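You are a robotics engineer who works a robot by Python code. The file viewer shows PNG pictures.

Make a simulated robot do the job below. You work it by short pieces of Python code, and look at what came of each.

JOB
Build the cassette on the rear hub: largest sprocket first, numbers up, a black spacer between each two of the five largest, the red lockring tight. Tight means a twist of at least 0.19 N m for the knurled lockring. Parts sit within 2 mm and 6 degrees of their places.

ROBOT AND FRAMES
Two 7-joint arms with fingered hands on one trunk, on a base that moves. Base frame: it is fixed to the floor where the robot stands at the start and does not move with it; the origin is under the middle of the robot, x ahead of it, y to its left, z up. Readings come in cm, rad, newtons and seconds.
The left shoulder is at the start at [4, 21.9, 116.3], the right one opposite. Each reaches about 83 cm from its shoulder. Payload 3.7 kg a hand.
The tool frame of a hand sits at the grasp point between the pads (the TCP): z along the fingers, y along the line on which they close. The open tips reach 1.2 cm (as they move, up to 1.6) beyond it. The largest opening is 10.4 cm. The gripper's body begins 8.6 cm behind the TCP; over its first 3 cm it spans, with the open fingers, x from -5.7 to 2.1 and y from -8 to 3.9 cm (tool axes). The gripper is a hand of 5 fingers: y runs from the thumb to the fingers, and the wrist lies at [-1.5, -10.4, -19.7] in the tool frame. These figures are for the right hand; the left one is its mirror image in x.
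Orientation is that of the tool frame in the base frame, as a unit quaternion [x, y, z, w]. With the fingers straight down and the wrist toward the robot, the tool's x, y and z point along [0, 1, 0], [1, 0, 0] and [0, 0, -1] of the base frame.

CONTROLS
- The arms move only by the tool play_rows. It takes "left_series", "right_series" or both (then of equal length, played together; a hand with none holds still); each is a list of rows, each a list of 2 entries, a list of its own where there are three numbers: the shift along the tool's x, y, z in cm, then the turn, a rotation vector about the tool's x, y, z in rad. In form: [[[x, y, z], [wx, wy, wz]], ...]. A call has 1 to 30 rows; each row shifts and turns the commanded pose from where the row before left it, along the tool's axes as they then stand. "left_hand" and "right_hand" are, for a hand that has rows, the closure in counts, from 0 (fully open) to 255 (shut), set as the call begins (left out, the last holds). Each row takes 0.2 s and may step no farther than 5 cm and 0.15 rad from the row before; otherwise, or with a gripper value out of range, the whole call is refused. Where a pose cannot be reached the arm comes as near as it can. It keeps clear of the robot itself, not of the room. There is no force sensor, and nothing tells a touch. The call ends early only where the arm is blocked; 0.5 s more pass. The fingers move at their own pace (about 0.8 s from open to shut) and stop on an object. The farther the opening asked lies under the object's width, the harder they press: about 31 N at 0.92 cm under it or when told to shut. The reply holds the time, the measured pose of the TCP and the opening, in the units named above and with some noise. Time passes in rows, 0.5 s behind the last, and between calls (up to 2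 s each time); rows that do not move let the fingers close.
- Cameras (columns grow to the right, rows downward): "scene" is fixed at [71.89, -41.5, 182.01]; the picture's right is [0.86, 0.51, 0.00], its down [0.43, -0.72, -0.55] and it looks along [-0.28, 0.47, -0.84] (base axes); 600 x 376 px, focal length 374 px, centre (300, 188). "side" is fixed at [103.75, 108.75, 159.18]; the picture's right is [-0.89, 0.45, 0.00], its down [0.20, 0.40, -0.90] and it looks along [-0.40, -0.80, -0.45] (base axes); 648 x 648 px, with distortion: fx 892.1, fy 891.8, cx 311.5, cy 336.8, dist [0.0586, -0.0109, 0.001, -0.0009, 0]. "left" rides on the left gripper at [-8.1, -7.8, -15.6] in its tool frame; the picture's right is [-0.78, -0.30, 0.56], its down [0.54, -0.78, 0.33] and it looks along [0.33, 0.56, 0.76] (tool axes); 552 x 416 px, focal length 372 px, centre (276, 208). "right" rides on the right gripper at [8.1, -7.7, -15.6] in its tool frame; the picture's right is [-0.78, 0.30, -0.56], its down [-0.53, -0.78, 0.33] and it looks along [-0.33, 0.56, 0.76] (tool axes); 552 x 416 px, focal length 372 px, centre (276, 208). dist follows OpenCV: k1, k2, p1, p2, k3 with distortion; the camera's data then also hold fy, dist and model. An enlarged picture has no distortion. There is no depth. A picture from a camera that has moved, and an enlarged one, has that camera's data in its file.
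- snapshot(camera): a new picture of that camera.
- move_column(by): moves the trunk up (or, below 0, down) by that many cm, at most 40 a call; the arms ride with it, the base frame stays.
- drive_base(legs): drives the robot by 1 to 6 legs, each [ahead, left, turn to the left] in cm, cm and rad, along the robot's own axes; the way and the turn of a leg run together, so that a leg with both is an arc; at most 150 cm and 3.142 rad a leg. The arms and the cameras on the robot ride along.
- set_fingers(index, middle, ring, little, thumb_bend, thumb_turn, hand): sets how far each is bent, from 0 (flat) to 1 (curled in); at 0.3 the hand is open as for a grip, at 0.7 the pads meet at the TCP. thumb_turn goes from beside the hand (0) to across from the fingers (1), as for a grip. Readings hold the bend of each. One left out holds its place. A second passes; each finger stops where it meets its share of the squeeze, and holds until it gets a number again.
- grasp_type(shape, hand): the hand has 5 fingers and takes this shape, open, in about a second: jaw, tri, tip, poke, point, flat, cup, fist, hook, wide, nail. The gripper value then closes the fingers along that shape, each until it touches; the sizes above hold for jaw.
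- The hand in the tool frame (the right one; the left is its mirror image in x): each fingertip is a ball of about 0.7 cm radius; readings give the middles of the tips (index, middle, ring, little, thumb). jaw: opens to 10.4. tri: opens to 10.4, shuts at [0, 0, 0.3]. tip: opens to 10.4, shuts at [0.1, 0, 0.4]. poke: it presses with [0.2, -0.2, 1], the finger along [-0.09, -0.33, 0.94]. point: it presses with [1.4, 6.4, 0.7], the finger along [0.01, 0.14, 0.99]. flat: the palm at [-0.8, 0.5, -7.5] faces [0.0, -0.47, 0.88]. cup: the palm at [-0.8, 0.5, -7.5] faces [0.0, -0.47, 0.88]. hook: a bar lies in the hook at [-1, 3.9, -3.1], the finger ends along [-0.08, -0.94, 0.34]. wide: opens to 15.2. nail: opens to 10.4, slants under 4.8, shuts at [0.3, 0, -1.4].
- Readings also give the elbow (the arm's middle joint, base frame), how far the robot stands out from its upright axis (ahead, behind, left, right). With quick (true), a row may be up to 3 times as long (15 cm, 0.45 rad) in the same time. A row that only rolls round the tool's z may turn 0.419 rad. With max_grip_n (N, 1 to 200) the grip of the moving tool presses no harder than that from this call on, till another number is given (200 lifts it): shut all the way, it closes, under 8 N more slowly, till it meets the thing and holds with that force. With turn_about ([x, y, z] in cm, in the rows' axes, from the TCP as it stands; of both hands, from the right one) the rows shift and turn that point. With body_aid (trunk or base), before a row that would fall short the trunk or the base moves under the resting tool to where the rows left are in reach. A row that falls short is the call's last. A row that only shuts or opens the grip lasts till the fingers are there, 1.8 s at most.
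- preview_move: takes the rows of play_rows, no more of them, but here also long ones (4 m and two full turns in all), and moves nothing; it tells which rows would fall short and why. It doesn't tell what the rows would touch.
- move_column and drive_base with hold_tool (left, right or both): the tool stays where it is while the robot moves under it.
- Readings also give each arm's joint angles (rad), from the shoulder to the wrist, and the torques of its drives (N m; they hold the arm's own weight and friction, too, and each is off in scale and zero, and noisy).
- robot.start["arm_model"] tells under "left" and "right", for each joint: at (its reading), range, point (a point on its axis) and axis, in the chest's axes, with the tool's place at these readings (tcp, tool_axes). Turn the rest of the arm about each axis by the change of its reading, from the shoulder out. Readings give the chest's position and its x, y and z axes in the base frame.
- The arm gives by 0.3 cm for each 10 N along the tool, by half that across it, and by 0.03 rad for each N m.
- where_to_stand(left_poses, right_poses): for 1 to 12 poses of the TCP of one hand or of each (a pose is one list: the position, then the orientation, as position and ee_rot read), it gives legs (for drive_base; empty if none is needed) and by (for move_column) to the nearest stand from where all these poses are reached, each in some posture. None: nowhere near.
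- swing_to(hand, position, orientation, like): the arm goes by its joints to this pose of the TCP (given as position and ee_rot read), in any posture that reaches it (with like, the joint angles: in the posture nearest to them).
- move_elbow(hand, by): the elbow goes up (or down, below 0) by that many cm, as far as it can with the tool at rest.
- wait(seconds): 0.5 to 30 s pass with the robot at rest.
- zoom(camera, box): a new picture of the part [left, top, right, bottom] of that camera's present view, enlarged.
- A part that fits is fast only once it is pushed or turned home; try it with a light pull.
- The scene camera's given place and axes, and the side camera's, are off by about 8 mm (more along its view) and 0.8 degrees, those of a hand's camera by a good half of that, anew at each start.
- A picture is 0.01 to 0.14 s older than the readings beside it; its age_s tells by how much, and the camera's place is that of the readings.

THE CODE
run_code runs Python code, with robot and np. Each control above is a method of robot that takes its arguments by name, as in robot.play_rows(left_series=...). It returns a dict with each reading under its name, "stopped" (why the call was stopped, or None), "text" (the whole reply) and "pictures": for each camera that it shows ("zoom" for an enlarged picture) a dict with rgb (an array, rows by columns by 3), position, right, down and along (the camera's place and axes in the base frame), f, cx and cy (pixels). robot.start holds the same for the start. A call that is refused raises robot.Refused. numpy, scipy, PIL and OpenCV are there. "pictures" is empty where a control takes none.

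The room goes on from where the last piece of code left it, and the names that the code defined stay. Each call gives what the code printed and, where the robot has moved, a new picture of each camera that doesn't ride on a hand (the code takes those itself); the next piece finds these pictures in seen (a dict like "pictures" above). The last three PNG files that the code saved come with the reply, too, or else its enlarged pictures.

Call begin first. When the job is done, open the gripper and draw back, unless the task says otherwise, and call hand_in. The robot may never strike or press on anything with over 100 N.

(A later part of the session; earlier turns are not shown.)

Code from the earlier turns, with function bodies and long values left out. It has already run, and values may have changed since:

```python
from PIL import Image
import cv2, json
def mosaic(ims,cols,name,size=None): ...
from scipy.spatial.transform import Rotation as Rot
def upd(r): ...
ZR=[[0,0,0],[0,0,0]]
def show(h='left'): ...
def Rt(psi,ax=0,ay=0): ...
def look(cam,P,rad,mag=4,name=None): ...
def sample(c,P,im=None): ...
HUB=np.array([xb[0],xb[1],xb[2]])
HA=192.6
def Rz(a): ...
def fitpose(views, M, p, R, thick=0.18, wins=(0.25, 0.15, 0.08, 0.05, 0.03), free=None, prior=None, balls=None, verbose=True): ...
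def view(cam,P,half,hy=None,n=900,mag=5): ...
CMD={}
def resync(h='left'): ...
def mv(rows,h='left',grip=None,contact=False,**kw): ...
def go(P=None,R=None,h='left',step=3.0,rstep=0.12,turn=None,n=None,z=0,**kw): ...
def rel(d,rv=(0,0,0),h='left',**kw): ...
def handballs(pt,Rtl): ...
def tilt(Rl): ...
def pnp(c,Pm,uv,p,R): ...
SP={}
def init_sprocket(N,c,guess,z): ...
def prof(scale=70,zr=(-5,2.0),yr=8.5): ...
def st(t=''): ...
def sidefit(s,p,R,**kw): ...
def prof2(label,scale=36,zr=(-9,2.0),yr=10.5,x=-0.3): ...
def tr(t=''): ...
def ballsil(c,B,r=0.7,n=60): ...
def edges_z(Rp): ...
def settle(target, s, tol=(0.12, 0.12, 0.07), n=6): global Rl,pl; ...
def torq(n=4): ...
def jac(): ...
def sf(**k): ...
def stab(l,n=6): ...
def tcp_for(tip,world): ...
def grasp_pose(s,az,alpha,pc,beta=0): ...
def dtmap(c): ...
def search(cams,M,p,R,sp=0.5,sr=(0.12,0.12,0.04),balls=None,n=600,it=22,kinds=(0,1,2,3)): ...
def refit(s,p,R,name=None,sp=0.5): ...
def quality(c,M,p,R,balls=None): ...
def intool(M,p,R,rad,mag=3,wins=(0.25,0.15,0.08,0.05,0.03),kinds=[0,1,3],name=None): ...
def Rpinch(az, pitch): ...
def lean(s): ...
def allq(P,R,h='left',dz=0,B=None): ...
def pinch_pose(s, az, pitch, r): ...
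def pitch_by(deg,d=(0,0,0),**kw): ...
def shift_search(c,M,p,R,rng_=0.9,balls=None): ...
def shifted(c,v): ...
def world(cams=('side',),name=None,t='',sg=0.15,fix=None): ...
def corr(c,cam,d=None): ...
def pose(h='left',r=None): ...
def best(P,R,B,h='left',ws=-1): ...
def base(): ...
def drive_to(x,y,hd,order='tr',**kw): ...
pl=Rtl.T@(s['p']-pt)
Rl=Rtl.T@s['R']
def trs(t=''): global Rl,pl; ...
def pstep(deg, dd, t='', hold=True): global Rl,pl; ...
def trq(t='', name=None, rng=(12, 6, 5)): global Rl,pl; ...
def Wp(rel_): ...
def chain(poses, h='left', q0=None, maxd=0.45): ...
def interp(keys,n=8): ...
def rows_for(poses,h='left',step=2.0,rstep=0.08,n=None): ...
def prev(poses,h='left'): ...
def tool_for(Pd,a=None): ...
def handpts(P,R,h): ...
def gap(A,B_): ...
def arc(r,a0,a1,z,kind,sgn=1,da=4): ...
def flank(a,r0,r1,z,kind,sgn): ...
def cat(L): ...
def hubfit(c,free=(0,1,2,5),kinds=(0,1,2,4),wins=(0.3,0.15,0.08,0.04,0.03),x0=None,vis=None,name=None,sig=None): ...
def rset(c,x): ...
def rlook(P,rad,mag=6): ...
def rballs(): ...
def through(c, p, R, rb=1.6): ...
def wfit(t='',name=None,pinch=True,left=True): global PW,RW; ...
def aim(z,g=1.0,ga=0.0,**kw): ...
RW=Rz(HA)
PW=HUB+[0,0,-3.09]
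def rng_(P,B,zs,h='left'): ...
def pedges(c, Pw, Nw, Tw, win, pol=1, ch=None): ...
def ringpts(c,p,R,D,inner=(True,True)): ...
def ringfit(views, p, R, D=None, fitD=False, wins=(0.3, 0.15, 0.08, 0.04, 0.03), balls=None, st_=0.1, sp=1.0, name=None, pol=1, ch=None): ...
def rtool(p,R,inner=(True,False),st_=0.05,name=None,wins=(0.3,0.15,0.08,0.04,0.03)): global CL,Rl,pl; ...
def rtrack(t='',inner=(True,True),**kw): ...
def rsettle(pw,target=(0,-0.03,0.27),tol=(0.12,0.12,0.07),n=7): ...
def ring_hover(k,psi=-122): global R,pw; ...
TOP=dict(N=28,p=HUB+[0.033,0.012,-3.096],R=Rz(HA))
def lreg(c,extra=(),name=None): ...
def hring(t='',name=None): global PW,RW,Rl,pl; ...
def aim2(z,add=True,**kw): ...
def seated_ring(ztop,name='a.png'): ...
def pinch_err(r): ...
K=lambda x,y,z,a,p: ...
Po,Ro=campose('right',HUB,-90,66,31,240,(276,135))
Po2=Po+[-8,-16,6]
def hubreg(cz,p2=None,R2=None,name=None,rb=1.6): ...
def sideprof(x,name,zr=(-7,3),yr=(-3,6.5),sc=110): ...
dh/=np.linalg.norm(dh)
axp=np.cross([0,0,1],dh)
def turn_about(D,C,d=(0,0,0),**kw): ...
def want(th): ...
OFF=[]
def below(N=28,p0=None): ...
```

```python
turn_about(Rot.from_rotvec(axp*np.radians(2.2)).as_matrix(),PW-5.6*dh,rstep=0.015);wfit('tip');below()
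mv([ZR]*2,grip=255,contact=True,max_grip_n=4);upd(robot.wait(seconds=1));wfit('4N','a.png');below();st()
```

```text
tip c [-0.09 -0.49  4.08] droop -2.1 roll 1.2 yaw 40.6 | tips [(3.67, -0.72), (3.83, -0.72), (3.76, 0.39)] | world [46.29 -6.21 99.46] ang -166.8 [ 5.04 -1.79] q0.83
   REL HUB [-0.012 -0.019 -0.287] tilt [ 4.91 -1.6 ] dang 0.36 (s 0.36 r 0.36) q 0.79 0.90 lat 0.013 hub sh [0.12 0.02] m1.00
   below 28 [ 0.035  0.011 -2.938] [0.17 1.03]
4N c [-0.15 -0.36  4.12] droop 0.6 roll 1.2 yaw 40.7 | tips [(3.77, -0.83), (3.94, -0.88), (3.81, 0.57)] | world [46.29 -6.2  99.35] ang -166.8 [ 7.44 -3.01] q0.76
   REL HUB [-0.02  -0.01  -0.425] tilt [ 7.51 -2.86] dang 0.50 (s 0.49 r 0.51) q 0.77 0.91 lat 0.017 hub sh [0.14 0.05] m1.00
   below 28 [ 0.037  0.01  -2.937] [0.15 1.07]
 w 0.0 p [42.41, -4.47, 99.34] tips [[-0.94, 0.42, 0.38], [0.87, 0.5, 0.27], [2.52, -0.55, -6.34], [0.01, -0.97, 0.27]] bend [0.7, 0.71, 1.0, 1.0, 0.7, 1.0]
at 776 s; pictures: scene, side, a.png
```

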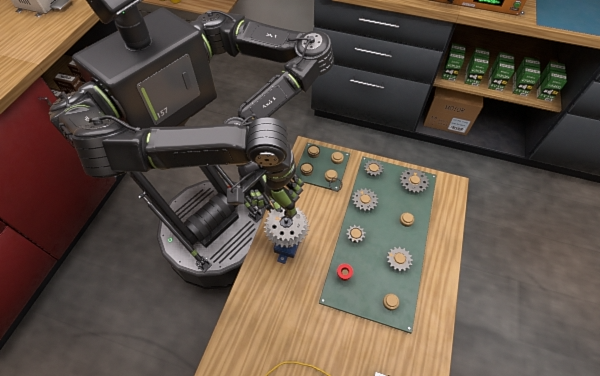

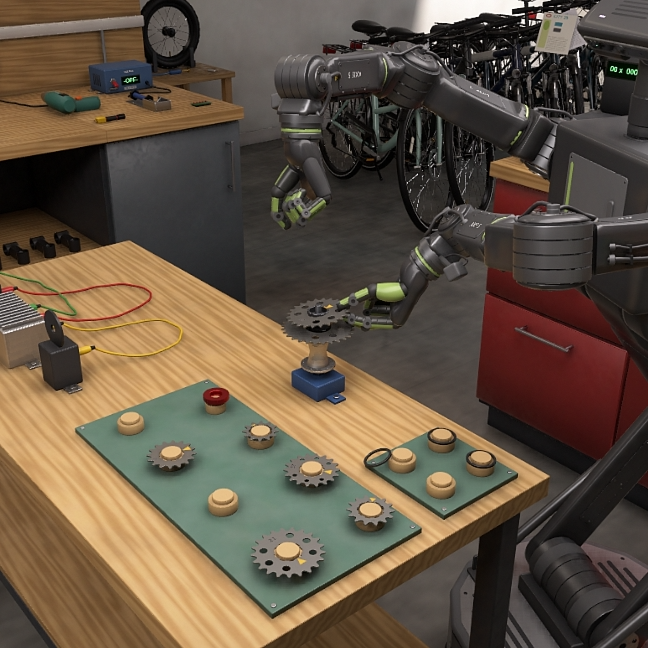

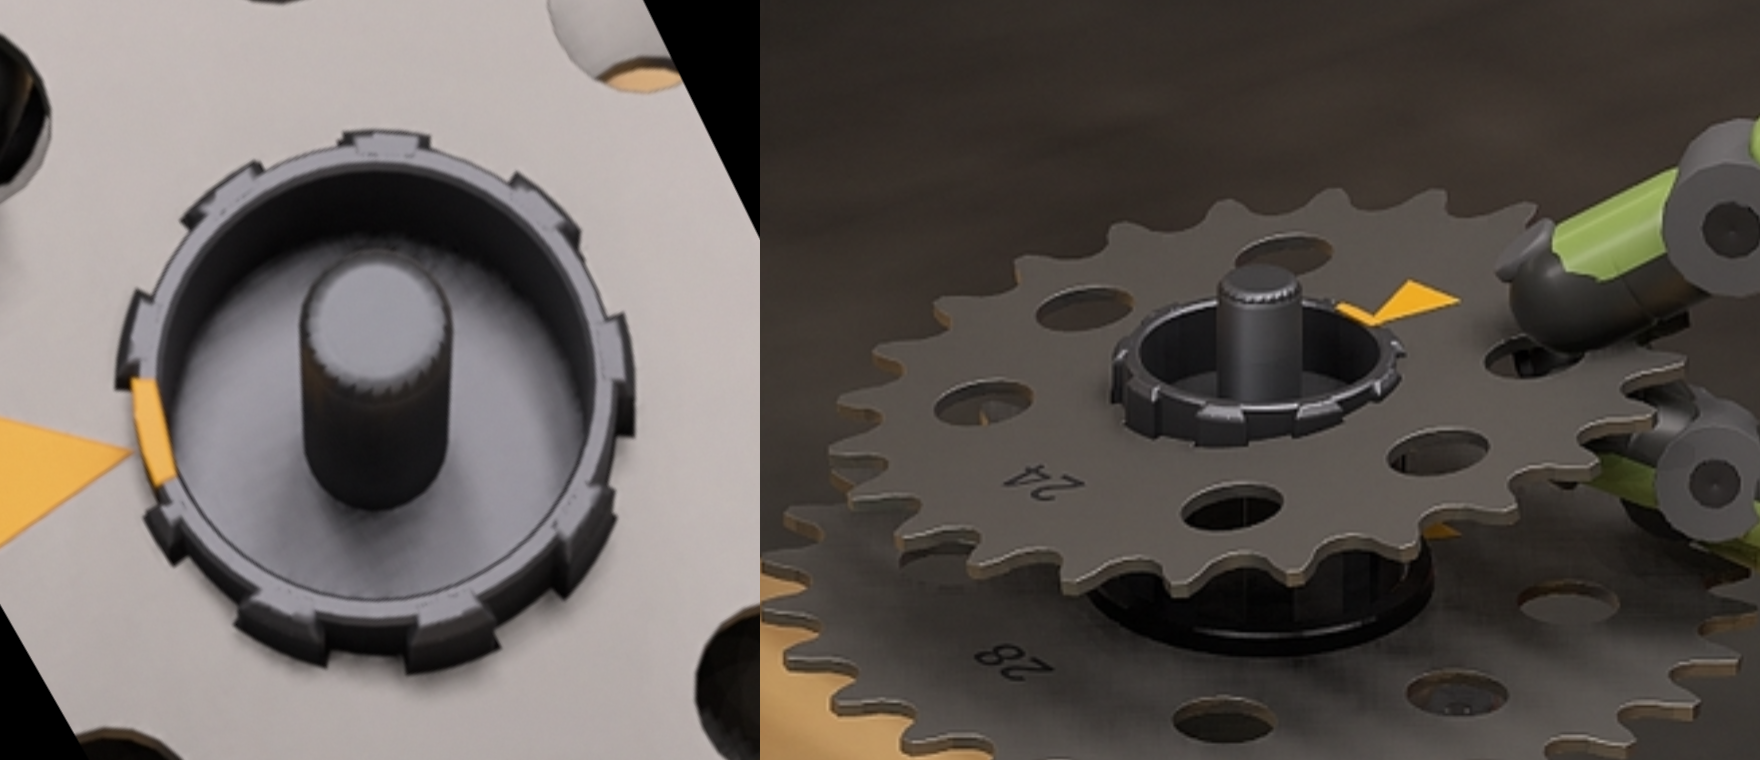

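```python
rel(-0.45*dh,grip=243,contact=True,z=2);st()
ims=[view('side',HUB+[0,0,-1.5],7.5,4,900,5)['rgb']]
rel(-0.7*dh+[0,0,-0.3],contact=True,step=0.25);ims.append(view('side',HUB+[0,0,-1.5],7.5,4,900,5)['rgb'])
rel(-0.7*dh+[0,0,-0.3],contact=True,step=0.25);ims.append(view('side',HUB+[0,0,-1.5],7.5,4,900,5)['rgb'])
rel(-0.8*dh+[0,0,-0.2],contact=True,step=0.25);ims.append(view('side',HUB+[0,0,-1.5],7.5,4,900,5)['rgb'])
mosaic(ims,2,'a.png')
```

```text
w 0.33 p [42.11, -4.34, 99.27] tips [[-1.0, 0.69, 0.38], [0.77, 0.63, 0.28], [2.52, -0.55, -6.34], [-0.05, -1.13, 0.34]] bend [0.69, 0.7, 1.0, 1.0, 0.68, 1.0]
at 781 s; pictures: scene, side, a.png
```

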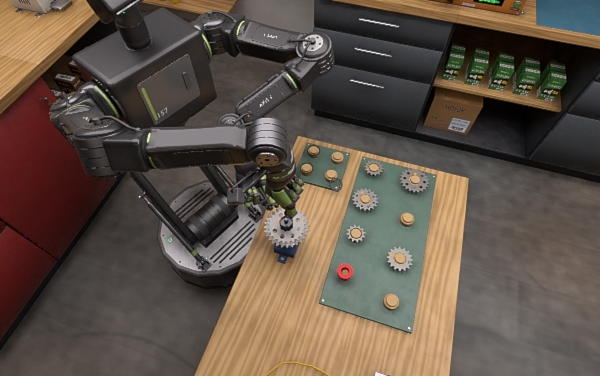

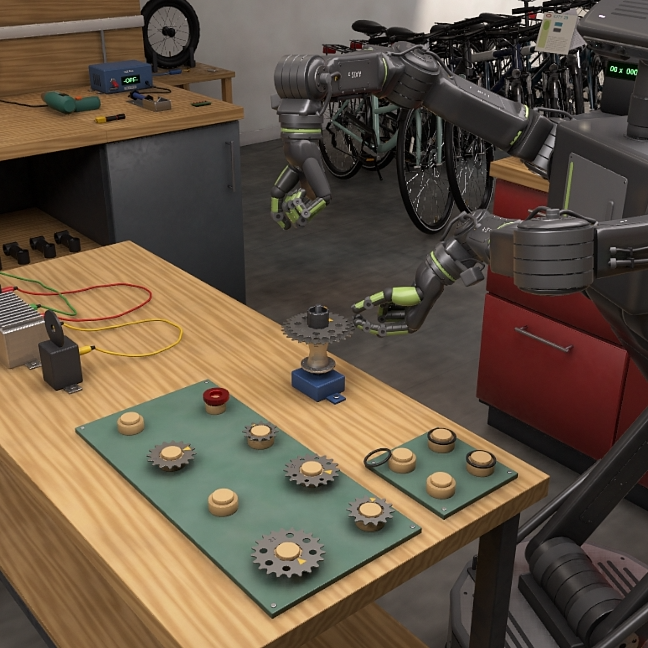

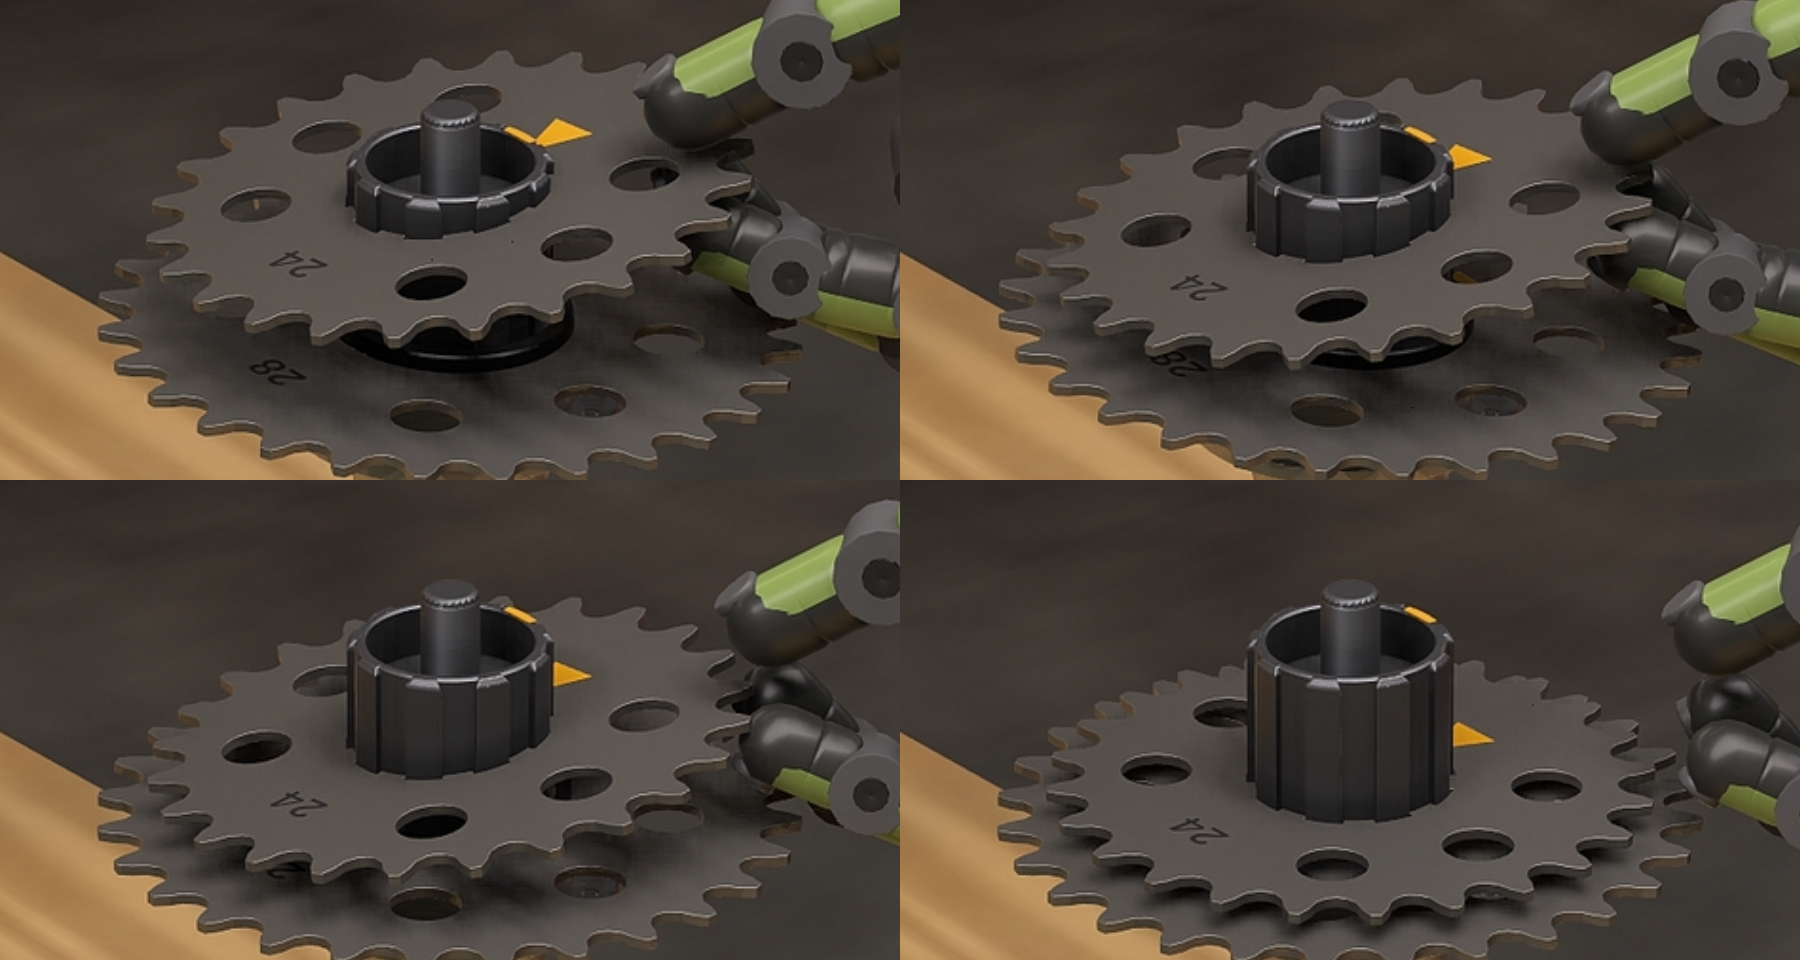

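```python
rel(-3*dh+[0,0,0.5],step=1,contact=True)
PW=HUB+[0,0,-2.596];RW=Rz(HA);wfit('seated','a.png',left=False)
TOP=dict(N=24,p=PW.copy(),R=RW.copy())
resync('left');resync('right')
go(Po2,Ro,h='right',step=3)
rel([-1,2,14],step=3);show()
# leaning spacer from the two fixed cameras
C=np.array([48.7,18.0,87.3]);R0=Rot.from_rotvec(np.cross([0,0,1],Rz(-35)[:,0])*np.radians(22)).as_matrix()
cs=look('side',C,4,6);cc=look('scene',C,5,6)
pL,RL,_,sh,q=ringfit([(cs,0,(True,True)),(cc,0.1,(True,True))],C,R0,st_=0.3,wins=(0.5,0.3,0.15,0.08,0.04),name='b.png');print(pL,lean(dict(R=RL)),sh,q)
```

```text
REL HUB [-0.033 -0.015 -2.594] tilt [0.03 0.06] dang 0.23 (s 0.22 r 0.23) q 0.67 0.86 lat 0.001 hub sh [0.09 0.06] m1.00
left p [ 3.6370e+01 -5.0000e-02  1.1349e+02] yaw 167.04 z [ 0.8775 -0.4613 -0.1313] w 0.43 q [ 1.97  0.44 -1.57  2.28  1.16 -1.44 -1.51] elb [ 30.  35. 128.]
[48.76537167 17.53601302 87.0959299 ] (np.float64(-36.24444620300391), np.float64(23.369373928369903)) [[-9.08305648e-08  4.20970528e-08  4.14560294e-08]
 [ 9.14848242e-02 -4.67360396e-02 -4.34957731e-02]] [0.93, 0.17]
at 787 s; pictures: scene, side, a.png, b.png
```

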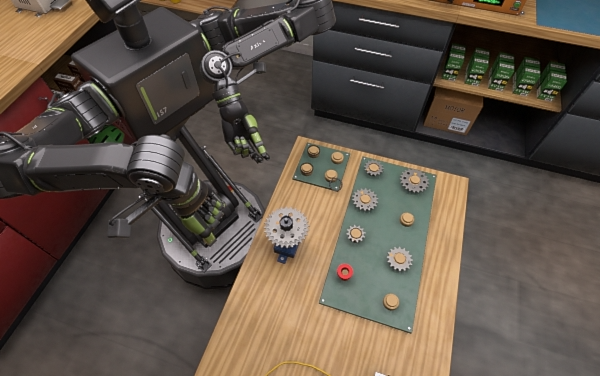

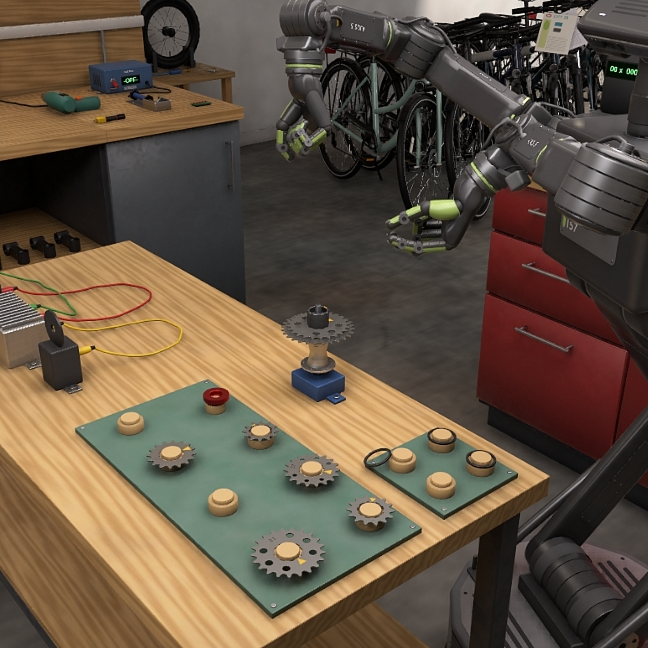

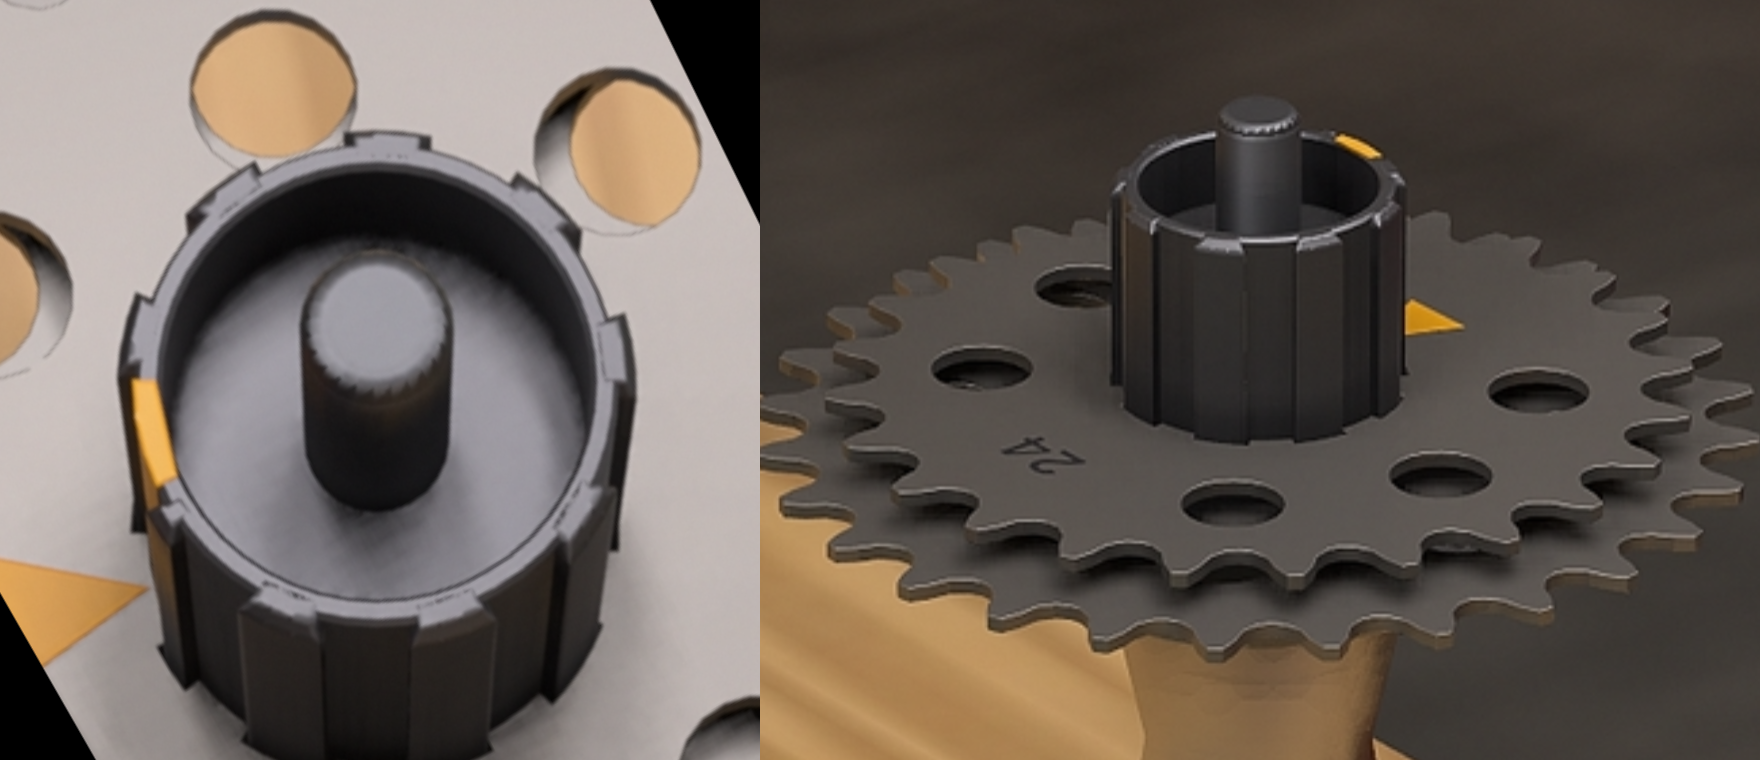

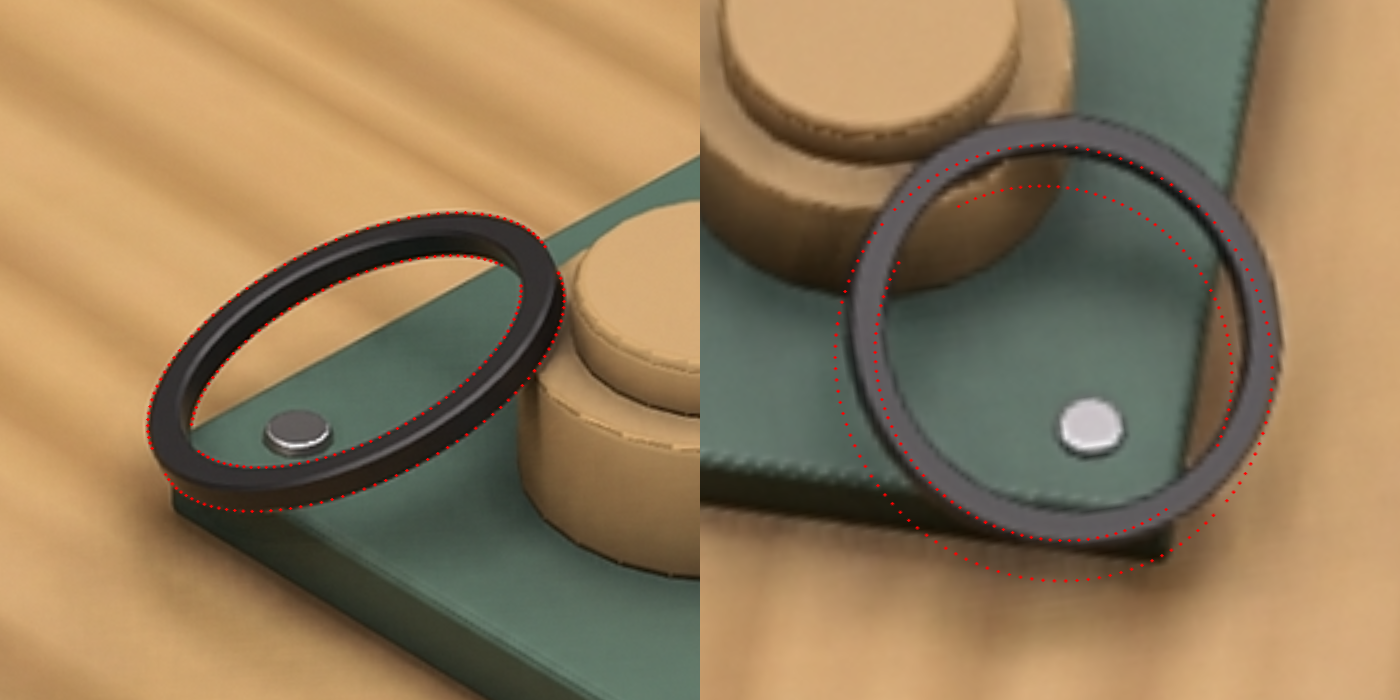

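```python
drive_to(5,-10,0.1,order='rt');show('right')
pL=np.array([48.9,17.8,87.27])
def ring_grasp(p,Rr,az):
    n=Rr[:,2];y=Rz(az)[:,0];y=y-n*(y@n);y/=np.linalg.norm(y);G=np.stack([np.cross(y,-n),y,-n],1);R=G@Rot.from_rotvec(np.radians([-1.7,0,0])).as_matrix()
    return p-R@[0,-0.05,0.30],R
def slerp(P,R,n=10,h='left',hop=0):
    p0,R0=CMD[h][:2];rv=Rot.from_matrix(R@R0.T).as_rotvec()
    return [(p0+(np.array(P)-p0)*t+[0,0,hop*np.sin(np.pi*t)],Rot.from_rotvec(rv*t).as_matrix()@R0) for t in np.arange(1,n+1)/n]
P,R=ring_grasp(pL,RL,-126);print(allq(P,R))
poses=slerp([49,17,106],Rt(-124),hop=2.5);prev(poses+[(P-5*R[:,2],R),(P,R)])
mv(rows_for(poses,step=3,rstep=0.1),grip=118,max_grip_n=2);go(P-4.5*R[:,2],R,step=2,rstep=0.06);show()
c=look('left',pL,3.2,4);cs=look('side',pL,3.2,6);B=handballs(*pose())
pL,RL,_,sh,q=ringfit([(c,0.15,(True,True)),(cs,0,(True,True))],pL,RL,balls=B,st_=0.1,name='a.png');print(pL,lean(dict(R=RL)),sh[0].round(2),q)
```

```text
base [  5.47  -10.23    0.108] chest [5.48, -10.45, 116.76]
right p [ 63.31 -25.91 118.91] yaw 179.46 z [ 0.6443  0.251  -0.7224] w 0.02 q [ 2.23  0.61 -1.91  1.23 -0.98  1.62  0.56] elb [ 35. -46. 133.]
[(0.25, [1.6, 0.36, -2.27, 0.79, 2.57, -1.75, -1.93], [36.0, 25.0, 117.0]), (0.25, [1.6, 0.36, -2.27, 0.79, -0.58, 1.75, 1.21], [36.0, 25.0, 117.0])]
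every row is in reach
left fingertips at the last pose, as now bent (base frame): [[47.5, 17.5, 87.3], [48.9, 16.7, 86.6], [53.0, 15.8, 91.3], [54.1, 15.1, 91.5], [49.4, 18.6, 86.9]]
left p [50.33 16.75 91.8 ] yaw -125.25 z [-0.3399  0.2098 -0.9168] w 5.5 q [ 1.47  0.39 -1.68  0.74  2.14 -1.98 -1.74] elb [ 35.  26. 114.]
[48.88502116 17.72966918 87.25056858] (np.float64(-36.37828397773788), np.float64(23.44678032037852)) [-0.16  0.12 -0.02] [0.95, 0.93]
at 797 s; pictures: scene, side, a.png
```

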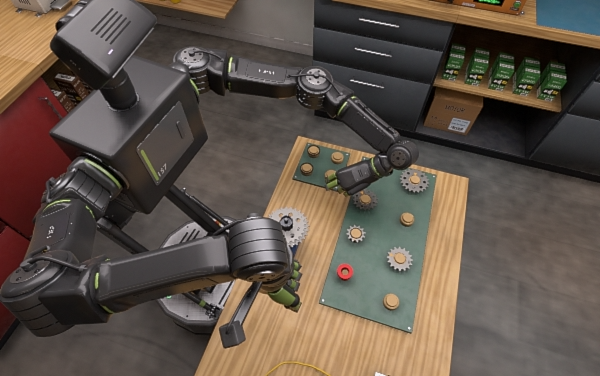

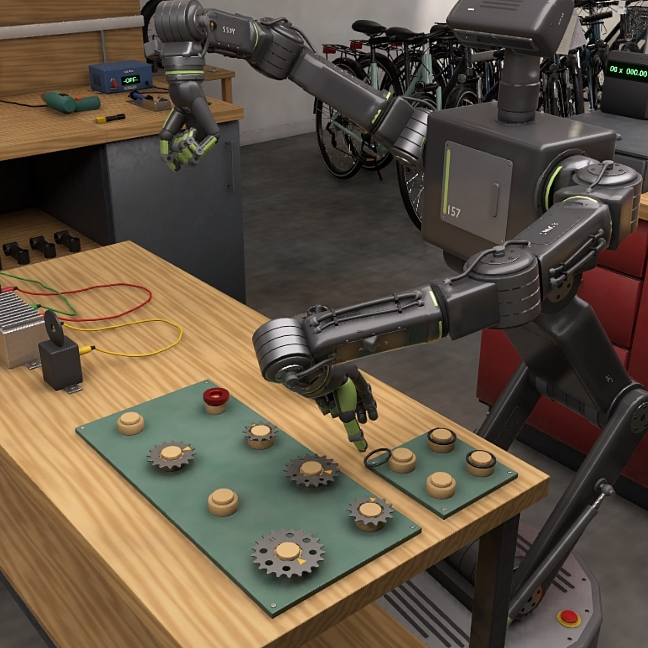

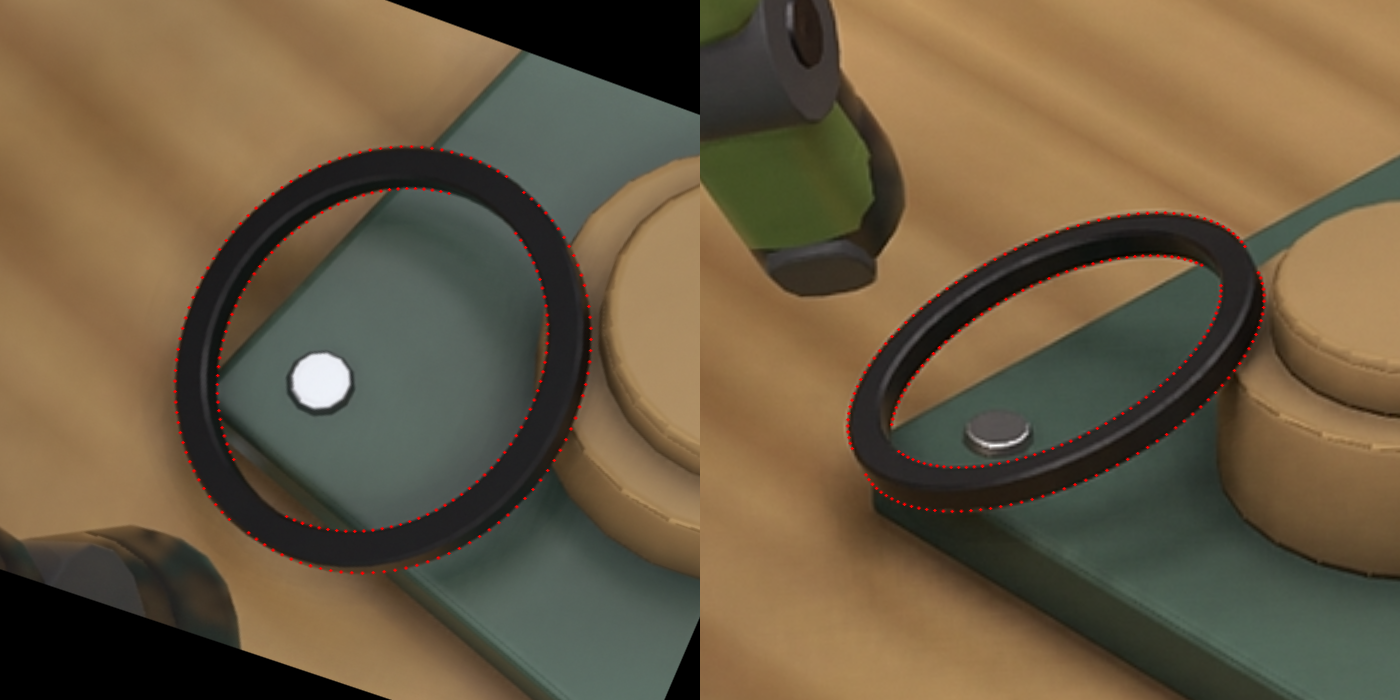

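```python
def rsettle(pw,Rw=np.eye(3),target=(0.02,0.0,0.31),tol=(0.1,0.1,0.06),n=9,inner=(True,False)):
    for i in range(n):
        p2,R2,q=rtool(pw,Rw,inner,st_=0.005);e=pl-np.array(target);print('  settle',pl.round(3),tilt(Rl),q)
        if q<0.5: raise RuntimeError('ring fit')
        if (np.abs(e)<tol).all() or i==n-1: break
        d=CMD['left'][1]@e*0.65;u=-0.25*CMD['left'][1][:,2]
        if np.linalg.norm(d)<0.15: rel(u,contact=True);rel(d-u,contact=True)
        else: rel(d,contact=True)
P,R=ring_grasp(pL,RL,-126)
go(P-1.6*R[:,2],R,step=1.5);rtool(pL,RL,(True,True),st_=0.005);print(pl);show()
rel(R@(pl-[0.02,0,0.38]),step=0.4,contact=True,grip=132)
rsettle(pL,RL,inner=(True,True));st()
mv([ZR]*2,grip=148,contact=True);rtrack('pre',name='a.png')
Image.fromarray(view('side',pL,4.5,3.5,1000,6)['rgb']).save('b.png')
```

```text
[-0.12409616 -0.08910503  1.92443783]
left p [49.6  17.23 89.  ] yaw -125.26 z [-0.3382  0.2093 -0.9175] w 5.5 q [ 1.42  0.42 -1.67  0.78  2.11 -1.93 -1.76] elb [ 35.  26. 112.]
  settle [0.149 0.094 0.342] [0.2  1.81] 0.91
  settle [-0.045 -0.015  0.357] [0.16 1.77] 0.89
 w 5.0 p [49.03, 17.66, 87.18] tips [[-0.86, 3.27, 0.44], [0.78, 3.21, 0.49], [2.45, -0.65, -5.66], [0.04, -3.23, 0.25]] bend [0.5, 0.51, 0.95, 0.96, 0.52, 1.0]
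pre in tool [-0.033 -0.016  0.287] [0.16 1.78] world [48.7  17.74 87.16] [ 18.35 -13.52] q 0.92 w 4.28 [[-0.92, 2.91, 0.36], [0.8, 2.93, 0.34], [0.05, -2.88, 0.31]]
at 802 s; pictures: scene, side, a.png, b.png
```

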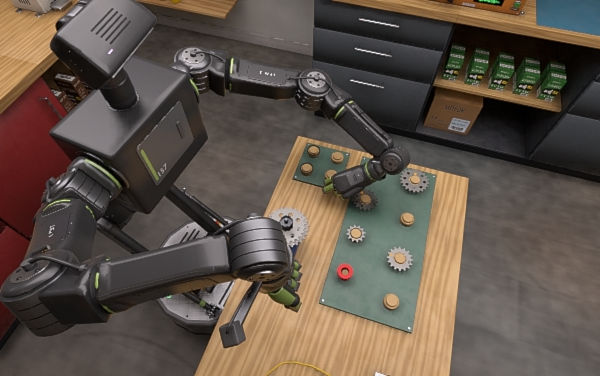

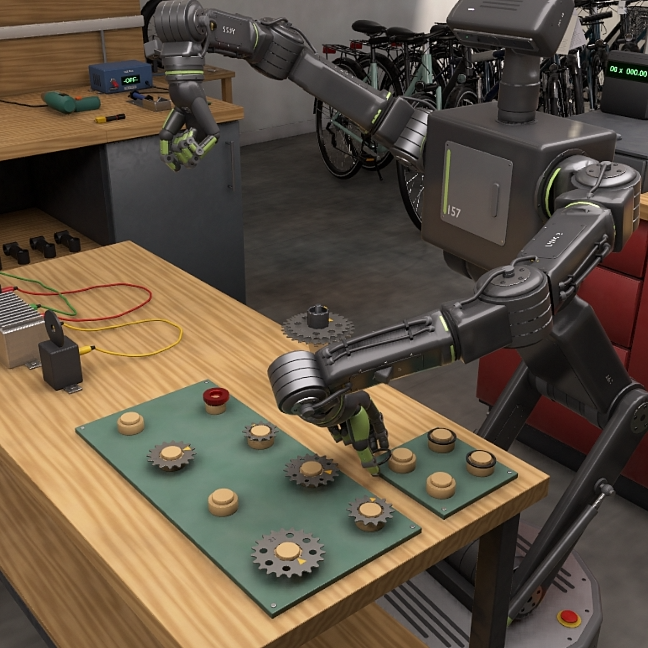

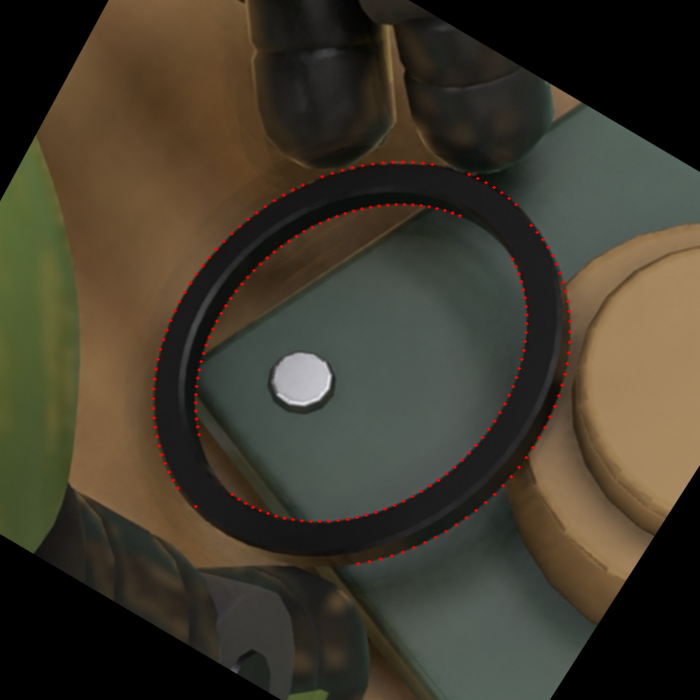

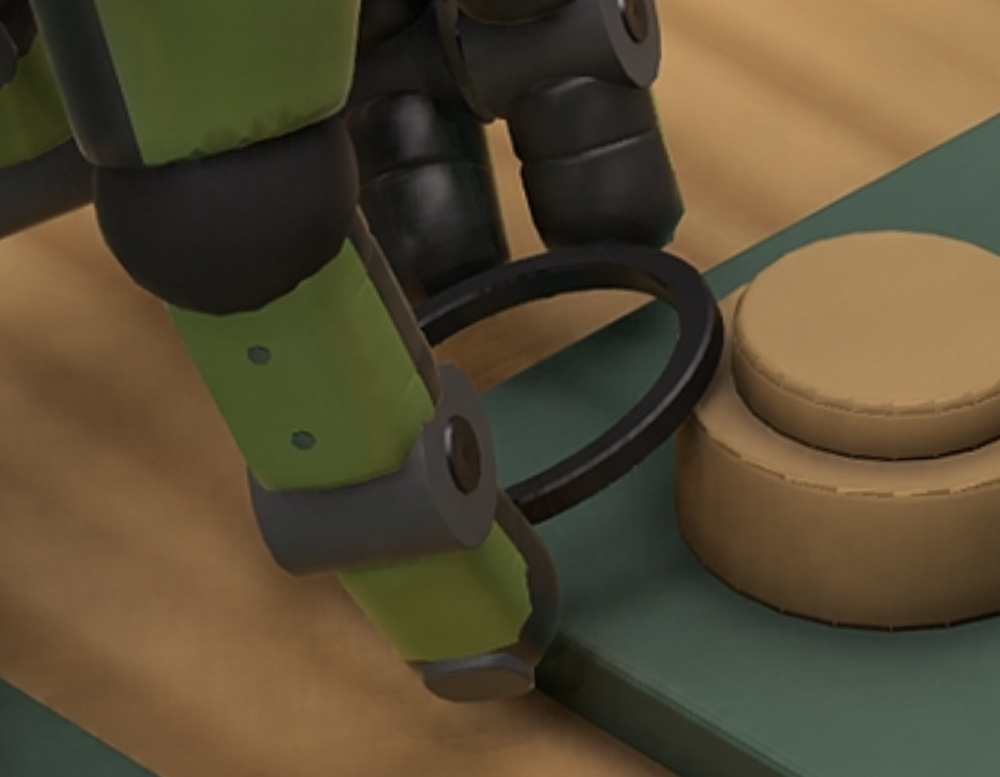

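```python
mv([ZR]*4,grip=171,contact=True,max_grip_n=2);rtrack('171')
upd(robot.wait(seconds=1));rtrack('wait')
rel(-0.4*R[:,2],contact=True);rtrack('up',name='a.png')
```

```text
171 in tool [ 0.015 -0.012  0.257] [-0.13  1.69] world [48.74 17.71 87.17] [ 18.19 -13.29] q 0.94 w 3.56 [[-0.9, 2.57, 0.41], [0.92, 2.58, 0.44], [-0.02, -2.64, 0.33]]
wait in tool [ 0.016 -0.012  0.259] [-0.12  1.68] world [48.74 17.71 87.17] [ 18.2  -13.28] q 0.94 w 3.56 [[-0.9, 2.57, 0.41], [0.92, 2.58, 0.44], [-0.02, -2.64, 0.33]]
up in tool [ 0.014 -0.015  0.259] [-1.45  1.59] world [48.93 17.67 87.63] [ 17.27 -12.43] q 0.95 w 3.56 [[-0.9, 2.57, 0.41], [0.92, 2.58, 0.44], [-0.02, -2.64, 0.33]]
at 804 s; pictures: scene, side, a.png
```

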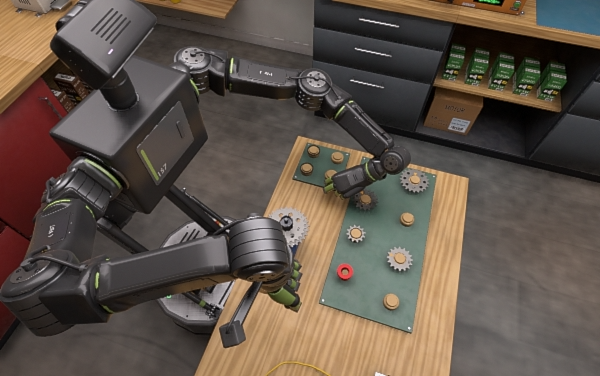

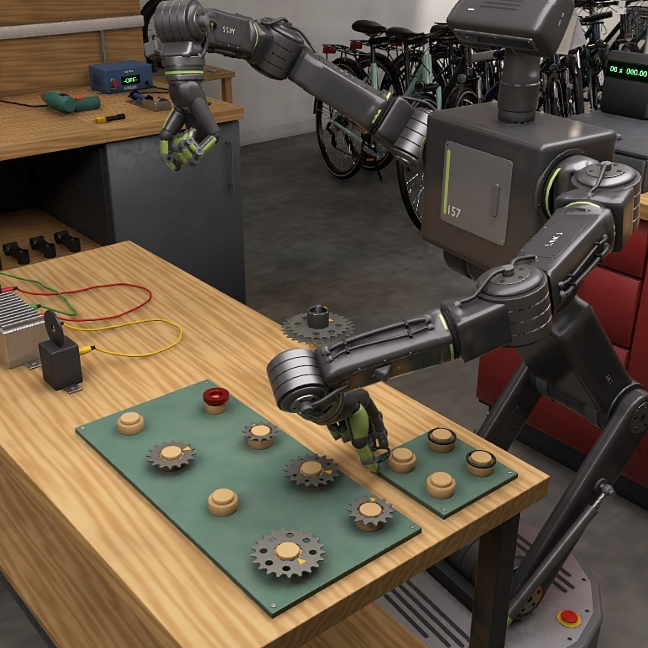

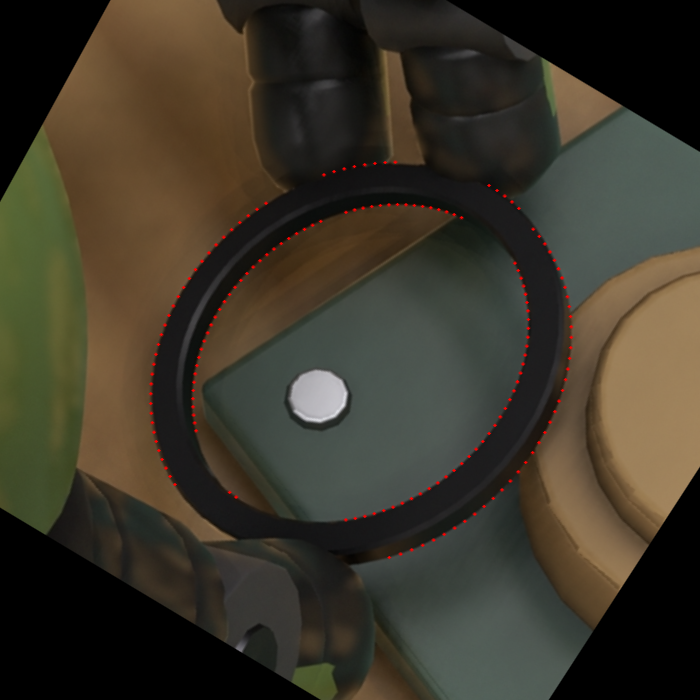

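```python
rel(-2.5*R[:,2],step=0.8);rtrack('lift')
def level_R(psi):
    # tool orientation with this yaw that makes the held part level
    R=Rt(psi);n=R@Rl[:,2];ax=np.cross(n,[0,0,1]);return Rot.from_rotvec(ax/np.linalg.norm(ax)*np.arcsin(np.linalg.norm(ax))).as_matrix()@R
go([49,17,96],level_R(-122),step=1.2,rstep=0.06);rtrack('level')
def ring_to_hub():
    global OFF
    p0=CMD['left'][0];go([p0[0],p0[1],103.5],None,step=2)
    go([HUB[0],HUB[1],103.5],level_R(-122),step=2);rtrack('over')
    go([HUB[0],HUB[1],101.6],level_R(-122),step=1);hring('1.5');OFF=[]
    aim2(0.9,step=0.4);hring('0.9')
    aim2(0.45,step=0.4);hring('0.45','a.png')
BIAS=np.array([0,0,0.]);ring_to_hub()
```

```text
lift in tool [ 0.017 -0.015  0.262] [-1.54  1.52] world [49.87 17.17 89.79] [ 17.29 -12.28] q 0.94 w 3.56 [[-0.9, 2.57, 0.41], [0.92, 2.58, 0.44], [-0.02, -2.64, 0.33]]
level in tool [ 0.037 -0.05   0.215] [0.78 1.81] world [48.76 17.18 95.45] [ 1.99 -1.55] q 0.88 w 3.77 [[-0.79, 2.49, 0.38], [0.92, 2.58, 0.44], [0.08, -2.74, 0.34]]
over in tool [ 0.052 -0.057  0.247] [-0.41  0.86] world [ 46.12  -6.28 103.19] [-0.79  1.34] q 0.8 w 3.57 [[-0.88, 2.49, 0.37], [0.92, 2.58, 0.44], [0.08, -2.74, 0.34]]
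1.5 in tool [ 0.05 -0.05  0.24] [-0.34  1.13] | left rel [-0.132 -0.142  1.623] q [0.86] reg [-0.07 -0.03  0.11] 0.87 | REL [-0.124 -0.162  1.562] [-0.14 -0.01] [0.84, 0.75] [-0.   -0.01  0.02] w 3.57
0.9 in tool [ 0.06 -0.05  0.25] [-0.22  1.12] | left rel [0.1   0.061 1.061] q [0.82] reg [-0.17  0.13 -0.  ] 0.90 | REL [0.112 0.032 1.009] [-0.06 -0.1 ] [0.82, 0.65] [-0.01 -0.    0.01] w 3.54
0.45 in tool [-0.   -0.05  0.25] [-0.1   1.05] | left rel [0.066 0.169 0.486] q [0.67] reg [-0.03  0.02  0.11] 0.88 | REL [0.072 0.126 0.438] [-0.34 -0.27] [0.66, 0.64] [-0.  0. -0.] w 3.58
at 814 s; pictures: scene, side, a.png
```

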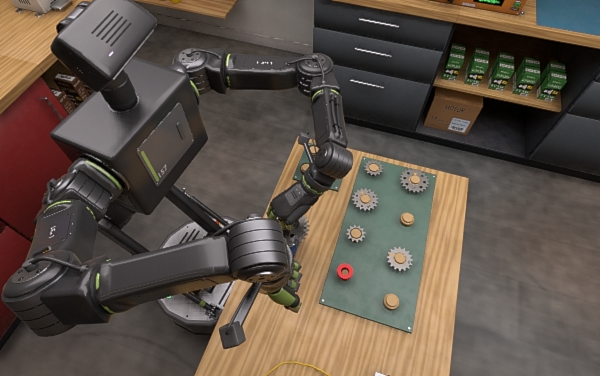

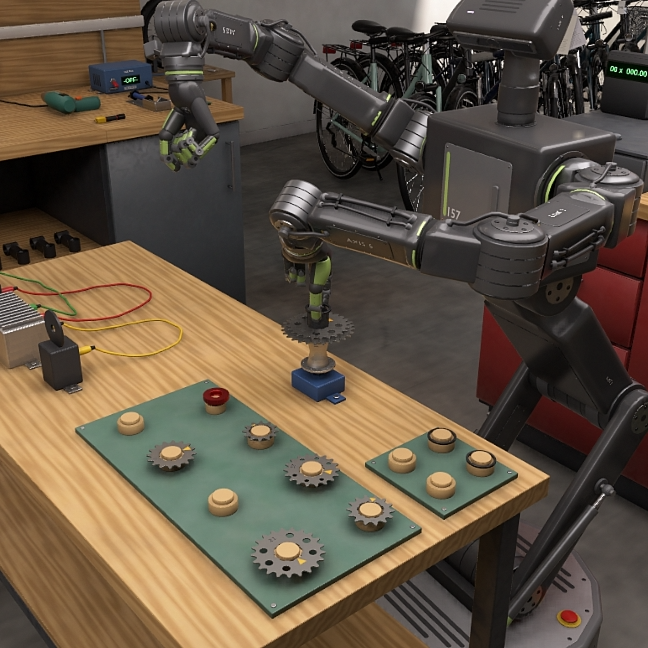

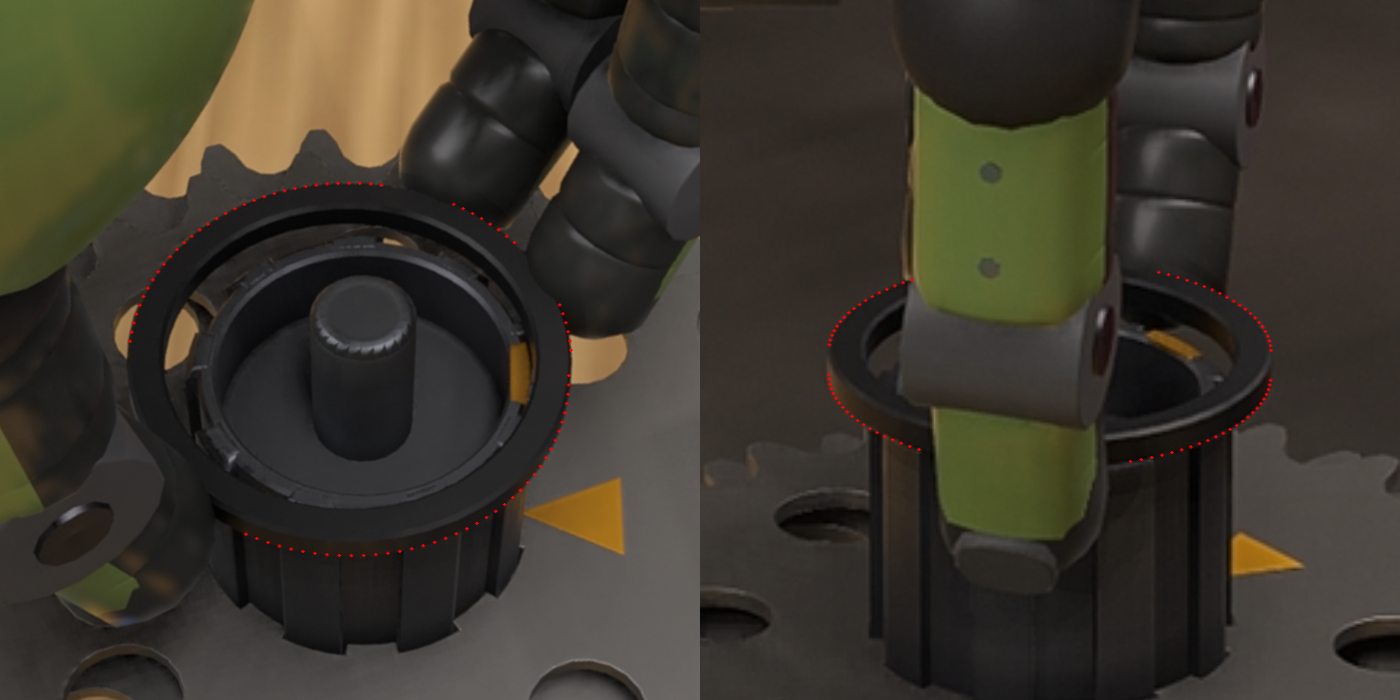

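```python
aim2(0.08,step=0.2);hring('0.08','a.png')
```

```text
0.08 in tool [ 0.03 -0.04  0.22] [0.01 1.52] | left rel [-0.014  0.025  0.136] q [0.69] reg [ 0.03 -0.03  0.2 ] 0.88 | REL [-0.007 -0.02   0.082] [-0.55 -0.81] [0.69, 0.57] [-0.  0.  0.] w 3.71
at 815 s; pictures: scene, side, a.png
```

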